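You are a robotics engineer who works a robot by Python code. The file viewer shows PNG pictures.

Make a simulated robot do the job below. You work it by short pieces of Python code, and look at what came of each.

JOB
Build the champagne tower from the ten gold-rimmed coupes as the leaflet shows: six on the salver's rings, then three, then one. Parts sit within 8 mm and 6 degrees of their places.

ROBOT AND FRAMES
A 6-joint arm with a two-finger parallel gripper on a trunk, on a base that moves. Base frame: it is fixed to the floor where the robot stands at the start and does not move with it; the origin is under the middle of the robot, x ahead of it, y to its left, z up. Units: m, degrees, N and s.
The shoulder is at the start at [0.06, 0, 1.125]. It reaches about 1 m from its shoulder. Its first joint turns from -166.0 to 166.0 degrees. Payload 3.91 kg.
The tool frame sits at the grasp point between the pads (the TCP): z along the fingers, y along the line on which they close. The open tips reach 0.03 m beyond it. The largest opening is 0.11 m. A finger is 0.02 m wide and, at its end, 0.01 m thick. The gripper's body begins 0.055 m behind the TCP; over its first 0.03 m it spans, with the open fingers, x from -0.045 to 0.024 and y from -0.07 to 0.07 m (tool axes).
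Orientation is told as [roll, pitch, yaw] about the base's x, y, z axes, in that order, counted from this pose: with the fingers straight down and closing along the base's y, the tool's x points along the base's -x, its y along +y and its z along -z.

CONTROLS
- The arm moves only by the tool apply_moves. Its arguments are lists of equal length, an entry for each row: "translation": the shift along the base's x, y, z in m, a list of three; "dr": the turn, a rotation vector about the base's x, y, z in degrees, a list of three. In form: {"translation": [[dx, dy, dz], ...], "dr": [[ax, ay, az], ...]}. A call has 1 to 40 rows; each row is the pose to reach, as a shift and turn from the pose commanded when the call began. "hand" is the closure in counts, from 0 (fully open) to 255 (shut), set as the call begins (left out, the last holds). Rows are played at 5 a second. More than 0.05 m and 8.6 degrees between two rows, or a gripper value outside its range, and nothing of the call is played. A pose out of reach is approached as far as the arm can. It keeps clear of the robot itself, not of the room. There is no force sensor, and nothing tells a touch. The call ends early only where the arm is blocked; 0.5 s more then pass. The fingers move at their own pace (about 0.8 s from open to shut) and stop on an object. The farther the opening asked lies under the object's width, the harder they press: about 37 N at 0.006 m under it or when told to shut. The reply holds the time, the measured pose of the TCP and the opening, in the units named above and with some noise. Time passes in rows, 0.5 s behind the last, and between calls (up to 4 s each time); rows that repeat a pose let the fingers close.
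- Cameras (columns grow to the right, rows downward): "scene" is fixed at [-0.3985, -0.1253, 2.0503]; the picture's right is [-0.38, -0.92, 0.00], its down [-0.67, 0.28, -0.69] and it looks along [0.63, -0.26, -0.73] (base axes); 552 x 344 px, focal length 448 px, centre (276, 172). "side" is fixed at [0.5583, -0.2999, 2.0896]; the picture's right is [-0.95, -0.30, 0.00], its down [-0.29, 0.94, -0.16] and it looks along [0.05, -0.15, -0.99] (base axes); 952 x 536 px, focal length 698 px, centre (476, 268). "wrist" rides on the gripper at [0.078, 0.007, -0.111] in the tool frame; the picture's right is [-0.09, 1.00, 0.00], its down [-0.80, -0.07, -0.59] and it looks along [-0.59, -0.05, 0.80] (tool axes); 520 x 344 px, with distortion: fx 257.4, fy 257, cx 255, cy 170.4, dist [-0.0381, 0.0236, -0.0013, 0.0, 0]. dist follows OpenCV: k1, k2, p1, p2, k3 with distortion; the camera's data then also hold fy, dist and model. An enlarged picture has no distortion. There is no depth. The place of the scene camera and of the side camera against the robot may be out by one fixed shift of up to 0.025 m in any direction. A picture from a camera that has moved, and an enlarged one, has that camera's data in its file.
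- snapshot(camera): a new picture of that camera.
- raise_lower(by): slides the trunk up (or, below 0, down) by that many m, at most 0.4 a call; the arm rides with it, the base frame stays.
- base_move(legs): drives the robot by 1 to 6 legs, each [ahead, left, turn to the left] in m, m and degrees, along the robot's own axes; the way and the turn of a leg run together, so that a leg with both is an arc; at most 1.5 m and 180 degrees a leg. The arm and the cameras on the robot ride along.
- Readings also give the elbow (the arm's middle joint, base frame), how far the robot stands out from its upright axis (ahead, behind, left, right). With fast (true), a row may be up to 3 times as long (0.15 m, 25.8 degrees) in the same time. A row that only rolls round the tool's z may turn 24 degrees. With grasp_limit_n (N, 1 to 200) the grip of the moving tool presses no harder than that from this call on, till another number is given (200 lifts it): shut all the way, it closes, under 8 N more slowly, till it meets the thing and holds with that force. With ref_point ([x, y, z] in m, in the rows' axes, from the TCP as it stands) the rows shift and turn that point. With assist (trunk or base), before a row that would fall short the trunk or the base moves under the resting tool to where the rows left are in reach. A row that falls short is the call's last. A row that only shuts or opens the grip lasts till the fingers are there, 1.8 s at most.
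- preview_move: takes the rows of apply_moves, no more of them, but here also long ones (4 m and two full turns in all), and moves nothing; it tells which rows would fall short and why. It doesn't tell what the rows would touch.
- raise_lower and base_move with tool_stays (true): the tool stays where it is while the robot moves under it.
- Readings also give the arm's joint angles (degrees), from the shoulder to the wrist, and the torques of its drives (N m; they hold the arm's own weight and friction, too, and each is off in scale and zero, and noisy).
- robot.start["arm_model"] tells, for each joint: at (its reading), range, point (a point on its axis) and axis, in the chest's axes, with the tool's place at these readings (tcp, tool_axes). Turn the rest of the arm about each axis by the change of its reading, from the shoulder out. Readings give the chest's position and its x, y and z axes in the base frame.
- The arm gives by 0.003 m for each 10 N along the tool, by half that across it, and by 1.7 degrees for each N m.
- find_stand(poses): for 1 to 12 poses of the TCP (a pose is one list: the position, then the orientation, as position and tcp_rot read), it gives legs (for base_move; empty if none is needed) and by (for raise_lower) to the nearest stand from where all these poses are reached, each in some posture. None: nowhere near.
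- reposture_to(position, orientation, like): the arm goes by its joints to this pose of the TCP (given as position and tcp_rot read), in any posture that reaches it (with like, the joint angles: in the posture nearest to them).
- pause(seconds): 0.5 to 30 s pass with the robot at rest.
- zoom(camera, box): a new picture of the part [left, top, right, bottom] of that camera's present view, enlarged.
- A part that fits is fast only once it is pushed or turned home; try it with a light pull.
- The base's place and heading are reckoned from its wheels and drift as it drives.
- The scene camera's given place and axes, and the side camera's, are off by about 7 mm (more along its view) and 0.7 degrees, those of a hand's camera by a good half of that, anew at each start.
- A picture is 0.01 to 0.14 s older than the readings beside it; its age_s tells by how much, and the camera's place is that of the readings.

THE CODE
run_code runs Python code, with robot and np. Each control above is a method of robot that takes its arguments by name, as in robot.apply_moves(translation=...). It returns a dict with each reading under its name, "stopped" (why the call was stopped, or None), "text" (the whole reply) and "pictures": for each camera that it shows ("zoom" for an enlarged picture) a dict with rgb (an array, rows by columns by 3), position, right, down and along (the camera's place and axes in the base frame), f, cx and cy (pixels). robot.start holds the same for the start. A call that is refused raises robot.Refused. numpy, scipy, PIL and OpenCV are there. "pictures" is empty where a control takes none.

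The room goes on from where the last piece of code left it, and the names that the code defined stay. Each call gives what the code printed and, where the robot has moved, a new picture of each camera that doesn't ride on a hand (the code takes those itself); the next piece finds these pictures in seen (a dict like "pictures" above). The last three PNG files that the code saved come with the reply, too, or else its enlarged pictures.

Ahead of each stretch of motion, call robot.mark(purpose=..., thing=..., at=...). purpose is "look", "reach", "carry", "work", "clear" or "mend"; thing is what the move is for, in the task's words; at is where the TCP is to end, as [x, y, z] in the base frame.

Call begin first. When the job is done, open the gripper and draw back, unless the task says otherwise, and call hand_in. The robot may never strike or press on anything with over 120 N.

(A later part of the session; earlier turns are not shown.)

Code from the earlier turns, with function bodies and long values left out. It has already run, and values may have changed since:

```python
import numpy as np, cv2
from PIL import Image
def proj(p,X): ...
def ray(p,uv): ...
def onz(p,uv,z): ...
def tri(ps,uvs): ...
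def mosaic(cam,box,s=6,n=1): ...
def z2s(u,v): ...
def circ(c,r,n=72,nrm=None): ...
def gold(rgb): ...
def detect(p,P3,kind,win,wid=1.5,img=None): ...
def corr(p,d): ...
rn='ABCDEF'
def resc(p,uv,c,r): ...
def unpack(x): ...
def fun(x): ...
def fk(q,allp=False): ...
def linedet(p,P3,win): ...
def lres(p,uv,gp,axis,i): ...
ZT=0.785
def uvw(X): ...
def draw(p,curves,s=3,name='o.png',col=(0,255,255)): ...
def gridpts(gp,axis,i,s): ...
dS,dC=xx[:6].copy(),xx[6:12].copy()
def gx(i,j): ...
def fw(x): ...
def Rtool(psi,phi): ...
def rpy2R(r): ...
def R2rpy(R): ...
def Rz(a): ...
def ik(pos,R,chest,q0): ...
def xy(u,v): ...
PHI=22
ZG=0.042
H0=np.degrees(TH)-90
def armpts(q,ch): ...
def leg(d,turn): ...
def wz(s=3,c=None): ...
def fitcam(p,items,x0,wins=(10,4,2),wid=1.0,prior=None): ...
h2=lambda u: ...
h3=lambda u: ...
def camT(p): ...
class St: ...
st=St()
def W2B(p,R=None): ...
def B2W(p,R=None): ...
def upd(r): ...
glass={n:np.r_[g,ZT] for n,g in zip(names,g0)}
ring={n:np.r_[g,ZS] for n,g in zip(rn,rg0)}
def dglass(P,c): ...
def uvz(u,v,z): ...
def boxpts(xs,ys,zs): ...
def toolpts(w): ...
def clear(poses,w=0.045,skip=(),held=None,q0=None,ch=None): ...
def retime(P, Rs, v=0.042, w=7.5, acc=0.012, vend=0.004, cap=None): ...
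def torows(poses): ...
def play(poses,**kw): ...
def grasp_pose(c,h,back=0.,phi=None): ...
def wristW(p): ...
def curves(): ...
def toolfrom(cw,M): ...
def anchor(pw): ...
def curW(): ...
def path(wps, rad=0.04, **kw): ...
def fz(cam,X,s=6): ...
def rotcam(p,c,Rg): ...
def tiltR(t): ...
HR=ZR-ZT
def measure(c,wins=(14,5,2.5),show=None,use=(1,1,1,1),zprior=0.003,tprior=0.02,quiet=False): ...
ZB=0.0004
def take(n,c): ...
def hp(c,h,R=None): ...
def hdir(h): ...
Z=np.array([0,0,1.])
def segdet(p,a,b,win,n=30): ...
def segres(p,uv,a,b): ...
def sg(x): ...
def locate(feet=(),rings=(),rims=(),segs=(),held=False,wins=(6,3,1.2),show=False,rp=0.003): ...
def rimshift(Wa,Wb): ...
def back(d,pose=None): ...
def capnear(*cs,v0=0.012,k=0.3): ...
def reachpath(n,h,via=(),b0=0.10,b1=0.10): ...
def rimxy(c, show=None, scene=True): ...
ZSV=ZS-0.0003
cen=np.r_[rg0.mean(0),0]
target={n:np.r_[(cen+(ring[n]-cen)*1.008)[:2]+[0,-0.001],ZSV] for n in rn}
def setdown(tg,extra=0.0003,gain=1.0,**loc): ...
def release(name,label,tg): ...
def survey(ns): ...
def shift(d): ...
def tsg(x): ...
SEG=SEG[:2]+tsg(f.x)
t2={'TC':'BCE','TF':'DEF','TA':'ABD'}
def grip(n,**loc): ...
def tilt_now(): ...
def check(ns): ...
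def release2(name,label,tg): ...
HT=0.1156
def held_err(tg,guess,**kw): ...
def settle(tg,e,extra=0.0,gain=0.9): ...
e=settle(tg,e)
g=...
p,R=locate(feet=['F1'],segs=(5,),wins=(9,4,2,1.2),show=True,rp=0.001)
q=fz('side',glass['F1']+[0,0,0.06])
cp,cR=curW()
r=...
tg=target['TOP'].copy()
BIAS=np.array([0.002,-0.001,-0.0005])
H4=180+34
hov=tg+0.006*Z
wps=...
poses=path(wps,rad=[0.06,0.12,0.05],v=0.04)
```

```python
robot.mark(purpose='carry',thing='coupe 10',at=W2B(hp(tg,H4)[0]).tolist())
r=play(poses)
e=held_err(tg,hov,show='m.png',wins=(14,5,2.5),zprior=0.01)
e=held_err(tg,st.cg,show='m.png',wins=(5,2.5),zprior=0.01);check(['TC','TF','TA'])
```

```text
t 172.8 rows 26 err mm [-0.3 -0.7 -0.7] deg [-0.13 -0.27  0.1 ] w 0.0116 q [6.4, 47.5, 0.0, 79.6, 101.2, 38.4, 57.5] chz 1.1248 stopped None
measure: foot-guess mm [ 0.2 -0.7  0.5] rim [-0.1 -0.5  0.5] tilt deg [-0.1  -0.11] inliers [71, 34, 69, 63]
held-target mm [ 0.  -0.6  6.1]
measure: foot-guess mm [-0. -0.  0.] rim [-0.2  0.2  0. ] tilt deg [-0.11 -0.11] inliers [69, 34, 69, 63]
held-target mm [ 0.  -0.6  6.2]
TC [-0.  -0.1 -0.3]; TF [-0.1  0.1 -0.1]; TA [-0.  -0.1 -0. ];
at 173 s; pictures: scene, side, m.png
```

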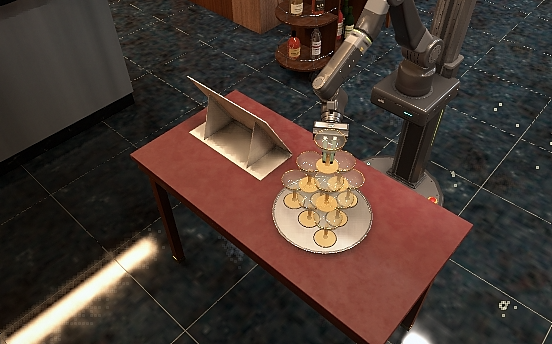

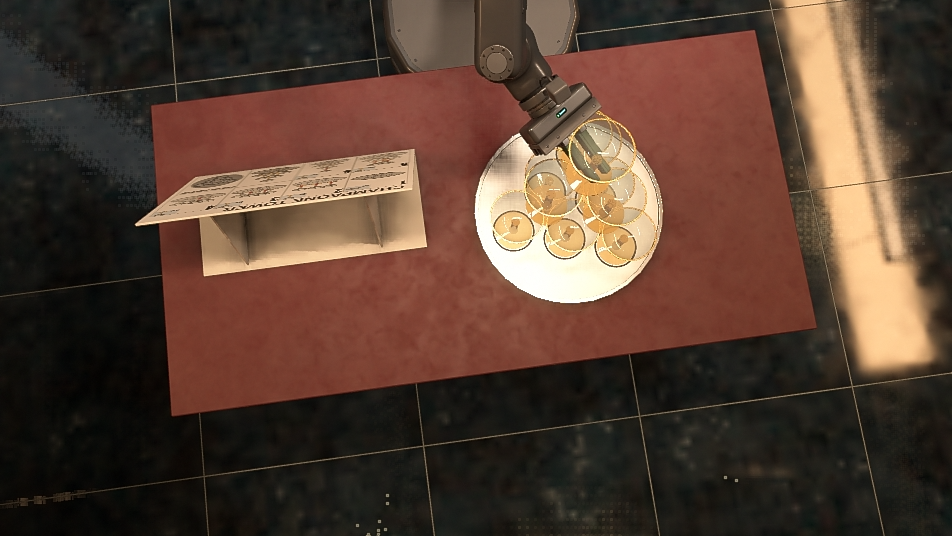

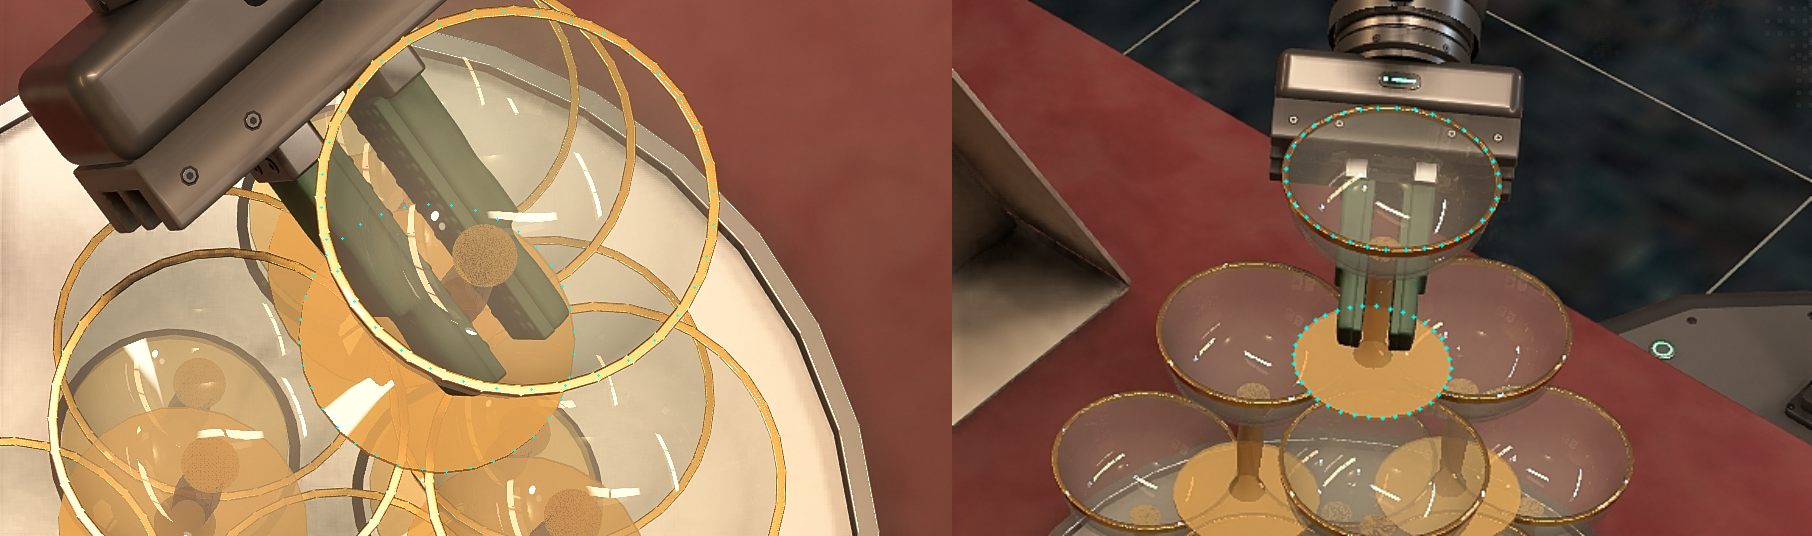

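```python
e=settle(tg,e,extra=-0.0003);check(['TC','TF','TA'])
if abs(e[2])<0.0009 and np.linalg.norm(e[:2])<0.003:
    release2('TOP','coupe 10',tg);check(['TC','TF','TA'])
```

```text
t 173.7 rows 4 err mm [ 0.1 -1.6 -0.4] deg [-0.19 -0.25  0.2 ] w 0.0116 q [6.5, 48.2, 0.0, 79.4, 101.8, 38.5, 56.8] chz 1.1248 stopped None
measure: foot-guess mm [-0.2  0.3  1.1] rim [-0.4  0.5  1.1] tilt deg [-0.11 -0.11] inliers [69, 37, 68, 62]
held-target mm [-0.4  0.4  1.1]
slip -0.9 dtq [ 0.2 -0.5  0.   0.5  0.  -0.  -0. ]
TC [-0.  -0.1 -0.3]; TF [-0.1  0.1  0. ]; TA [-0.  -0.1 -0.1];
at 174 s; pictures: scene, side, m.png
```

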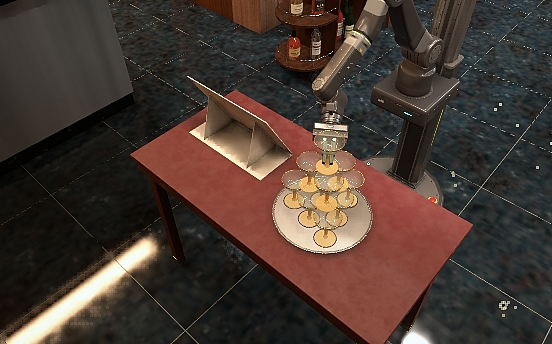

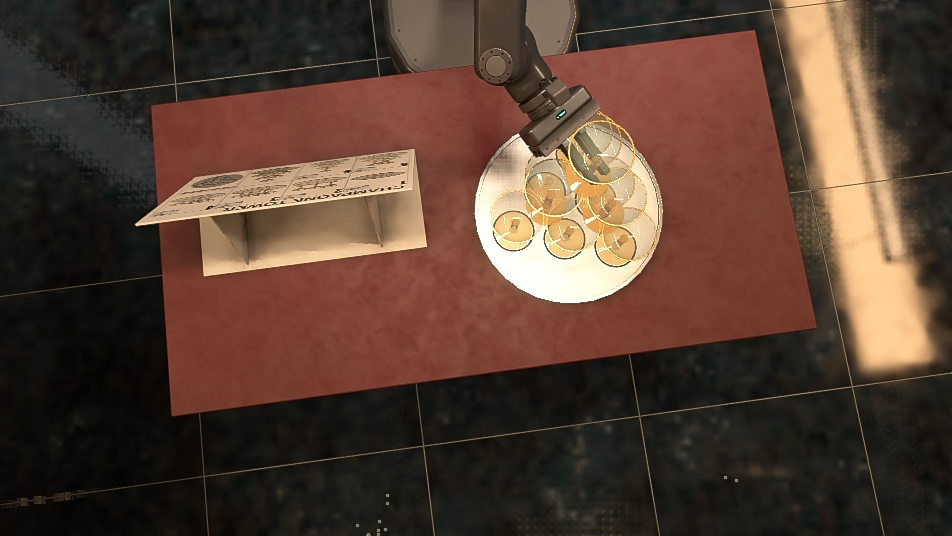

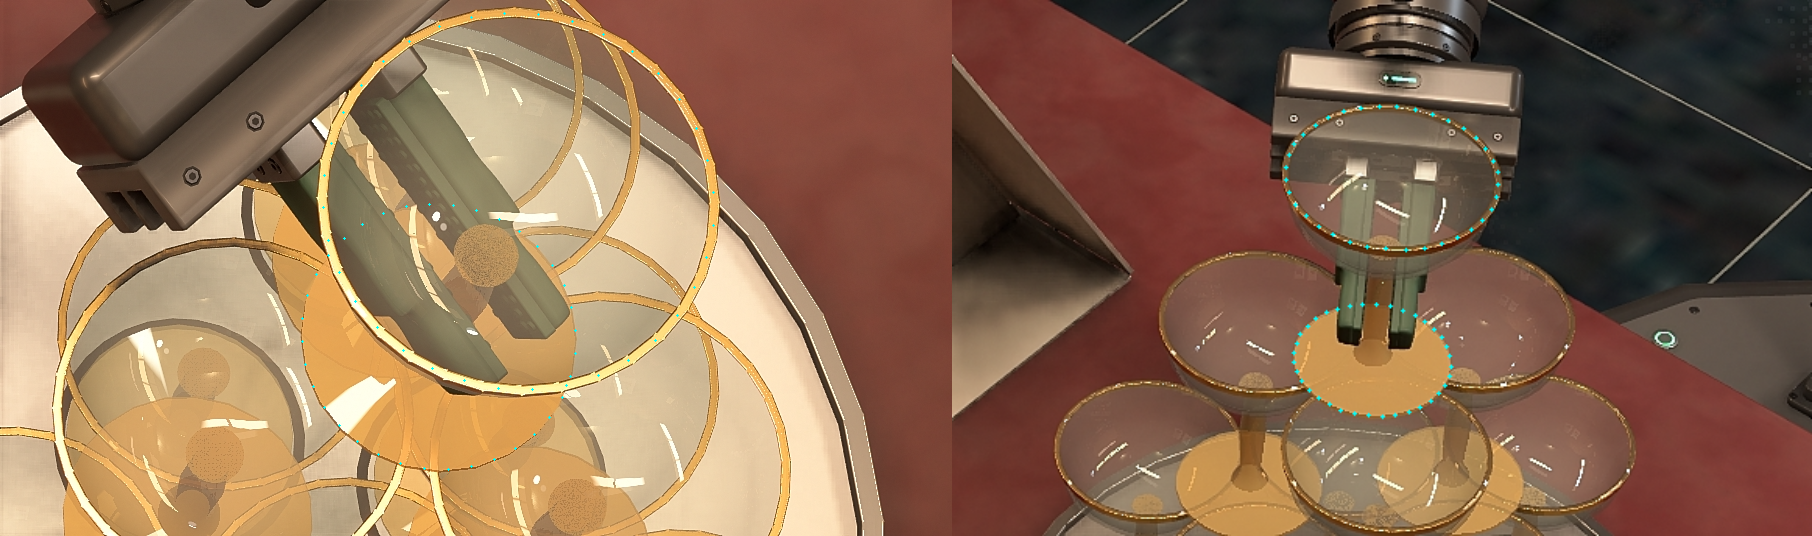

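```python
p,R=curW();r=play([(p-0.0011*Z,R)])
e=held_err(tg,tg+[0,0,ZB],wins=(5,2.5),zprior=0.01);st.W=robot.snapshot(camera='wrist')['pictures']['wrist']
if abs(e[2])<0.001:
    release2('TOP','coupe 10',tg);check(['TC','TF','TA'])
    end=(uvz(0.30,-1.06,ZT+0.36),Rtool(H0+180+28,PHI))
    poses=path([curW(),back(0.13),end],rad=0.07,v=0.04);print(len(poses));clear(poses);print(robot.preview_move(**torows(poses))['text'])
```

```text
t 174.2 rows 1 err mm [-0.7 -2.4 -1. ] deg [-0.19 -0.25  0.2 ] w 0.0116 q [6.5, 48.2, 0.0, 79.5, 102.0, 38.6, 56.5] chz 1.1248 stopped None
measure: foot-guess mm [ 0.2 -0.1  0.3] rim [-0.   0.   0.3] tilt deg [-0.08 -0.09] inliers [68, 38, 67, 62]
held-target mm [ 0.1 -0.   0.3]
t 174.9 rows 1 err mm [-0.4 -2.7 -0.8] deg [-0.27 -0.31  0.39] w 0.0457 q [6.5, 48.2, 0.0, 79.5, 101.9, 38.6, 56.6] chz 1.1248 stopped None
measure: foot-guess mm [ 0.2 -0.1 -0.3] rim [ 0.1  0.  -0.3] tilt deg [-0.06 -0.06] inliers [69, 35, 69, 61]
released: shift px 1.0 off target mm [ 0.3 -0.1  0.1]
TC [-0.1 -0.2 -0.4]; TF [-0.1  0.1 -0. ]; TA [-0.  -0.1 -0. ]; 
12
clear: [('hand-TOP', (0.0157, 0)), ('hand-TF', (0.0267, 0)), ('hand-TA', (0.0275, 0)), ('hand-TC', (0.0277, 0)), ('arm-TOP', (0.1065, 0)), ('arm-TF', (0.1302, 0))]
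q min [ 7. 21.  0. 80. 90. 39. 53.] max [ 35.  48.   0. 112. 102.  56.  56.] step 4.2
every row is in reach
at 175 s; pictures: scene, side, m.png
```

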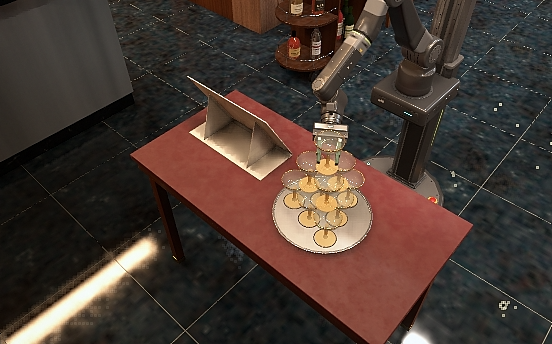

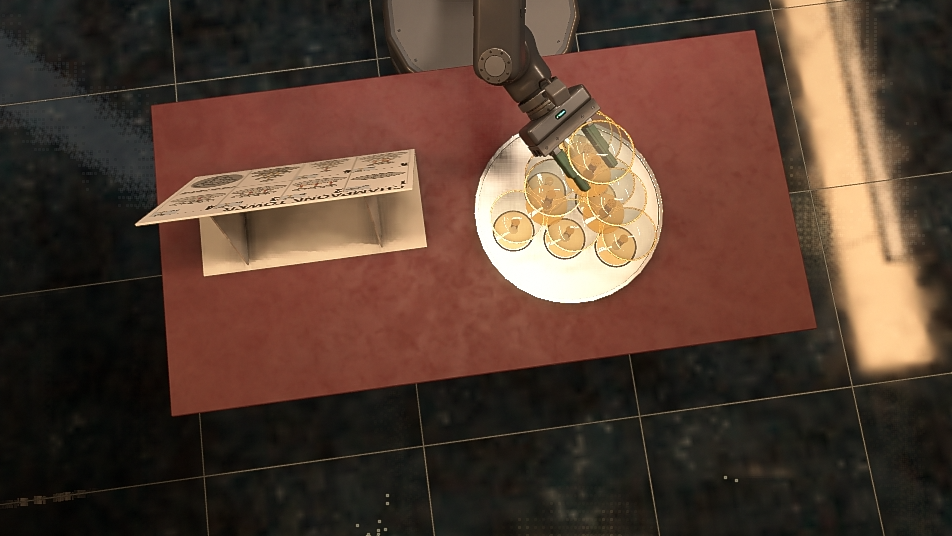

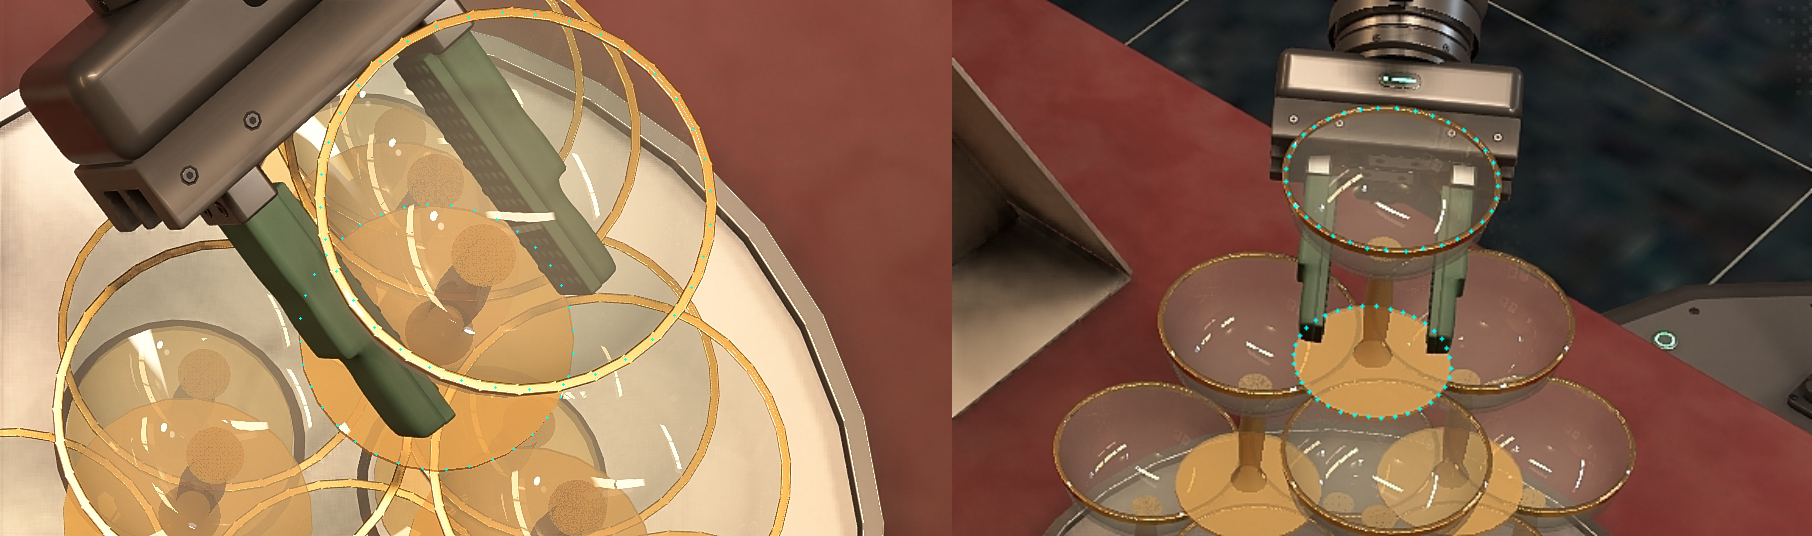

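```python
end=(uvz(0.31,-1.04,ZT+0.36),Rtool(H0+180+30,PHI))
poses=path([curW(),back(0.13),end],rad=0.07,v=0.04);clear(poses,w=0.11)
robot.mark(purpose='clear',thing='champagne tower',at=W2B(end[0]).tolist())
r=play(poses,hand=0)
ideal={n:np.r_[ring[n][:2],ZSV] for n in rn}
for k,v in t2.items():ideal[k]=np.r_[np.mean([ring[n][:2] for n in v],0),ZSV+HT]
ideal['TOP']=np.r_[cen[:2],ZSV+2*HT]
for n,c in ideal.items():
    cg,Rg=measure(glass[n]+[0,0,ZB],wins=(4,2.5),quiet=True,zprior=0.003)
    rim=cg+Rg@[0,0,HR]-[0,0,HR+ZB]
    print(n,'rim off place mm',((rim-c)*1000).round(1),'tilt deg',round(np.degrees(np.arccos(Rg[2,2])),2))
p=corr(robot.zoom(camera='side',box=[125,120,445,300])['pictures']['zoom'],dS)
print('leaflet edge shift px',[np.median(np.abs(segres(p,segdet(p,*SEG[k],5),*SEG[k]))).round(2) for k in(0,1)])
a=fz('scene',np.r_[cen[:2],ZT+0.17],2.6)['rgb'];b=fz('side',np.r_[cen[:2],ZT+0.12],2.6)['rgb']
Image.fromarray(np.hstack([cv2.resize(a,(860,536),interpolation=cv2.INTER_CUBIC),b])).save('m.png')
```

```text
clear: [('hand-TOP', (0.0196, 0)), ('hand-TF', (0.0266, 0)), ('hand-TA', (0.0273, 0)), ('hand-TC', (0.0336, 0)), ('arm-TOP', (0.1062, 0)), ('arm-TF', (0.1299, 0))]
q min [ 7. 23.  0. 80. 88. 39. 54.] max [ 35.  48.   0. 108. 102.  57.  56.] step 4.0
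t 178.4 rows 12 err mm [-0.9 -1.3  0.9] deg [ 0.06 -0.04  0.21] w 0.11 q [34.6, 23.0, 0.0, 107.8, 88.0, 57.4, 54.6] chz 1.1241 stopped None
A rim off place mm [ 0.8 -1.1  0.2] tilt deg 0.45
B rim off place mm [-0.3 -1.3  0.2] tilt deg 0.53
C rim off place mm [-0.4 -1.1  0.1] tilt deg 0.21
D rim off place mm [ 0.3 -1.   0.6] tilt deg 0.43
E rim off place mm [-1.2 -1.6  0. ] tilt deg 0.05
F rim off place mm [ 0.4 -1.7  0.1] tilt deg 0.06
TC rim off place mm [-0.2 -1.7 -0. ] tilt deg 0.06
TF rim off place mm [ 1.6 -2.5  0.1] tilt deg 0.13
TA rim off place mm [ 1.9 -0.6 -0. ] tilt deg 0.16
TOP rim off place mm [ 0.8 -0.8  0. ] tilt deg 0.1
leaflet edge shift px [np.float64(0.14), np.float64(0.12)]
at 178 s; pictures: scene, side, m.png
```

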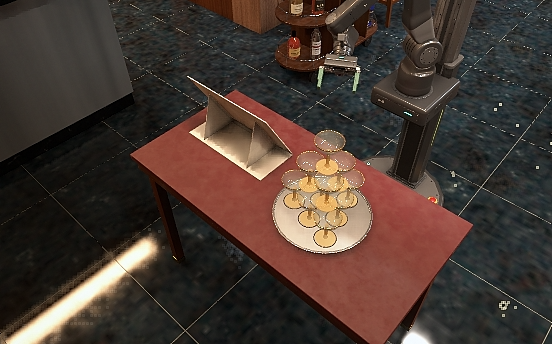

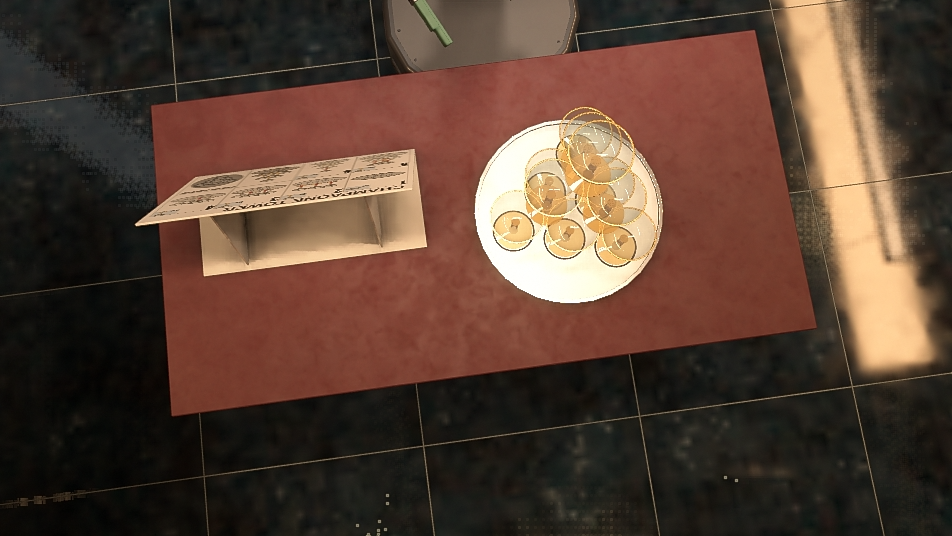

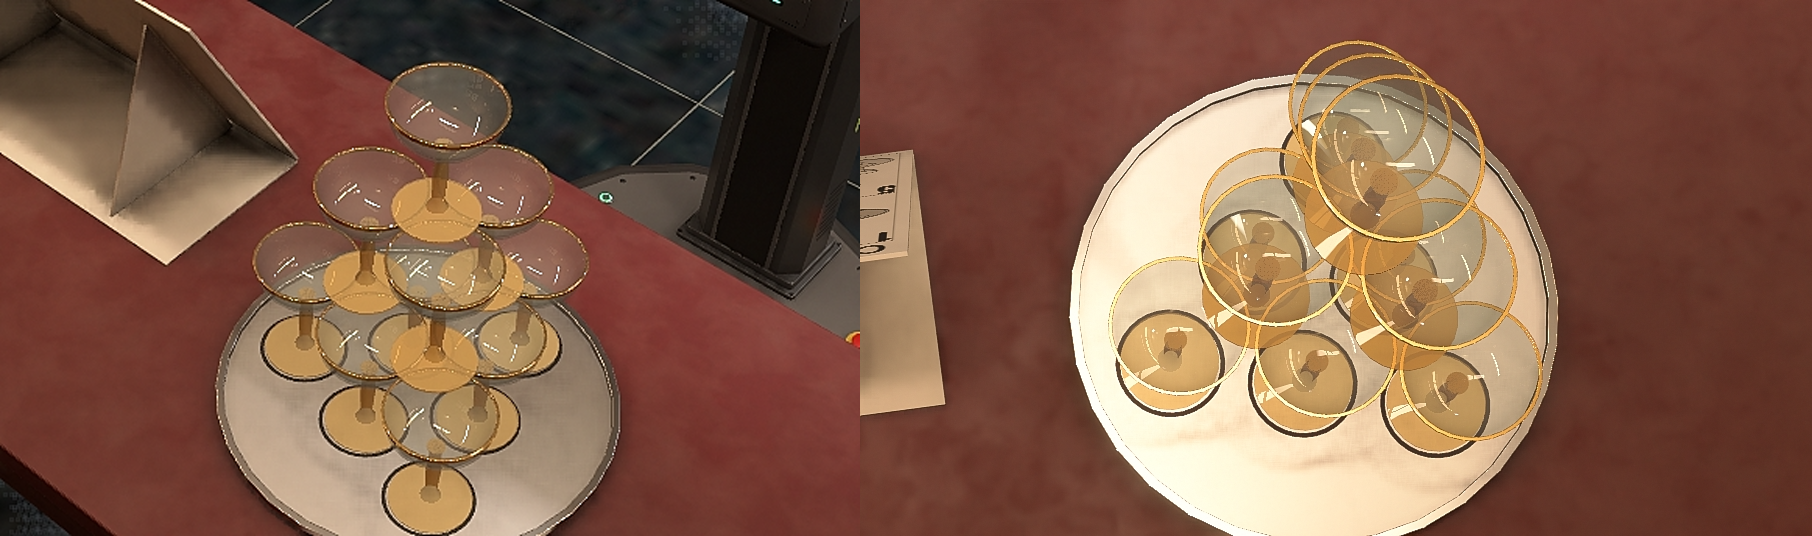

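Request:
hand_in()

```text
Handed in.
```

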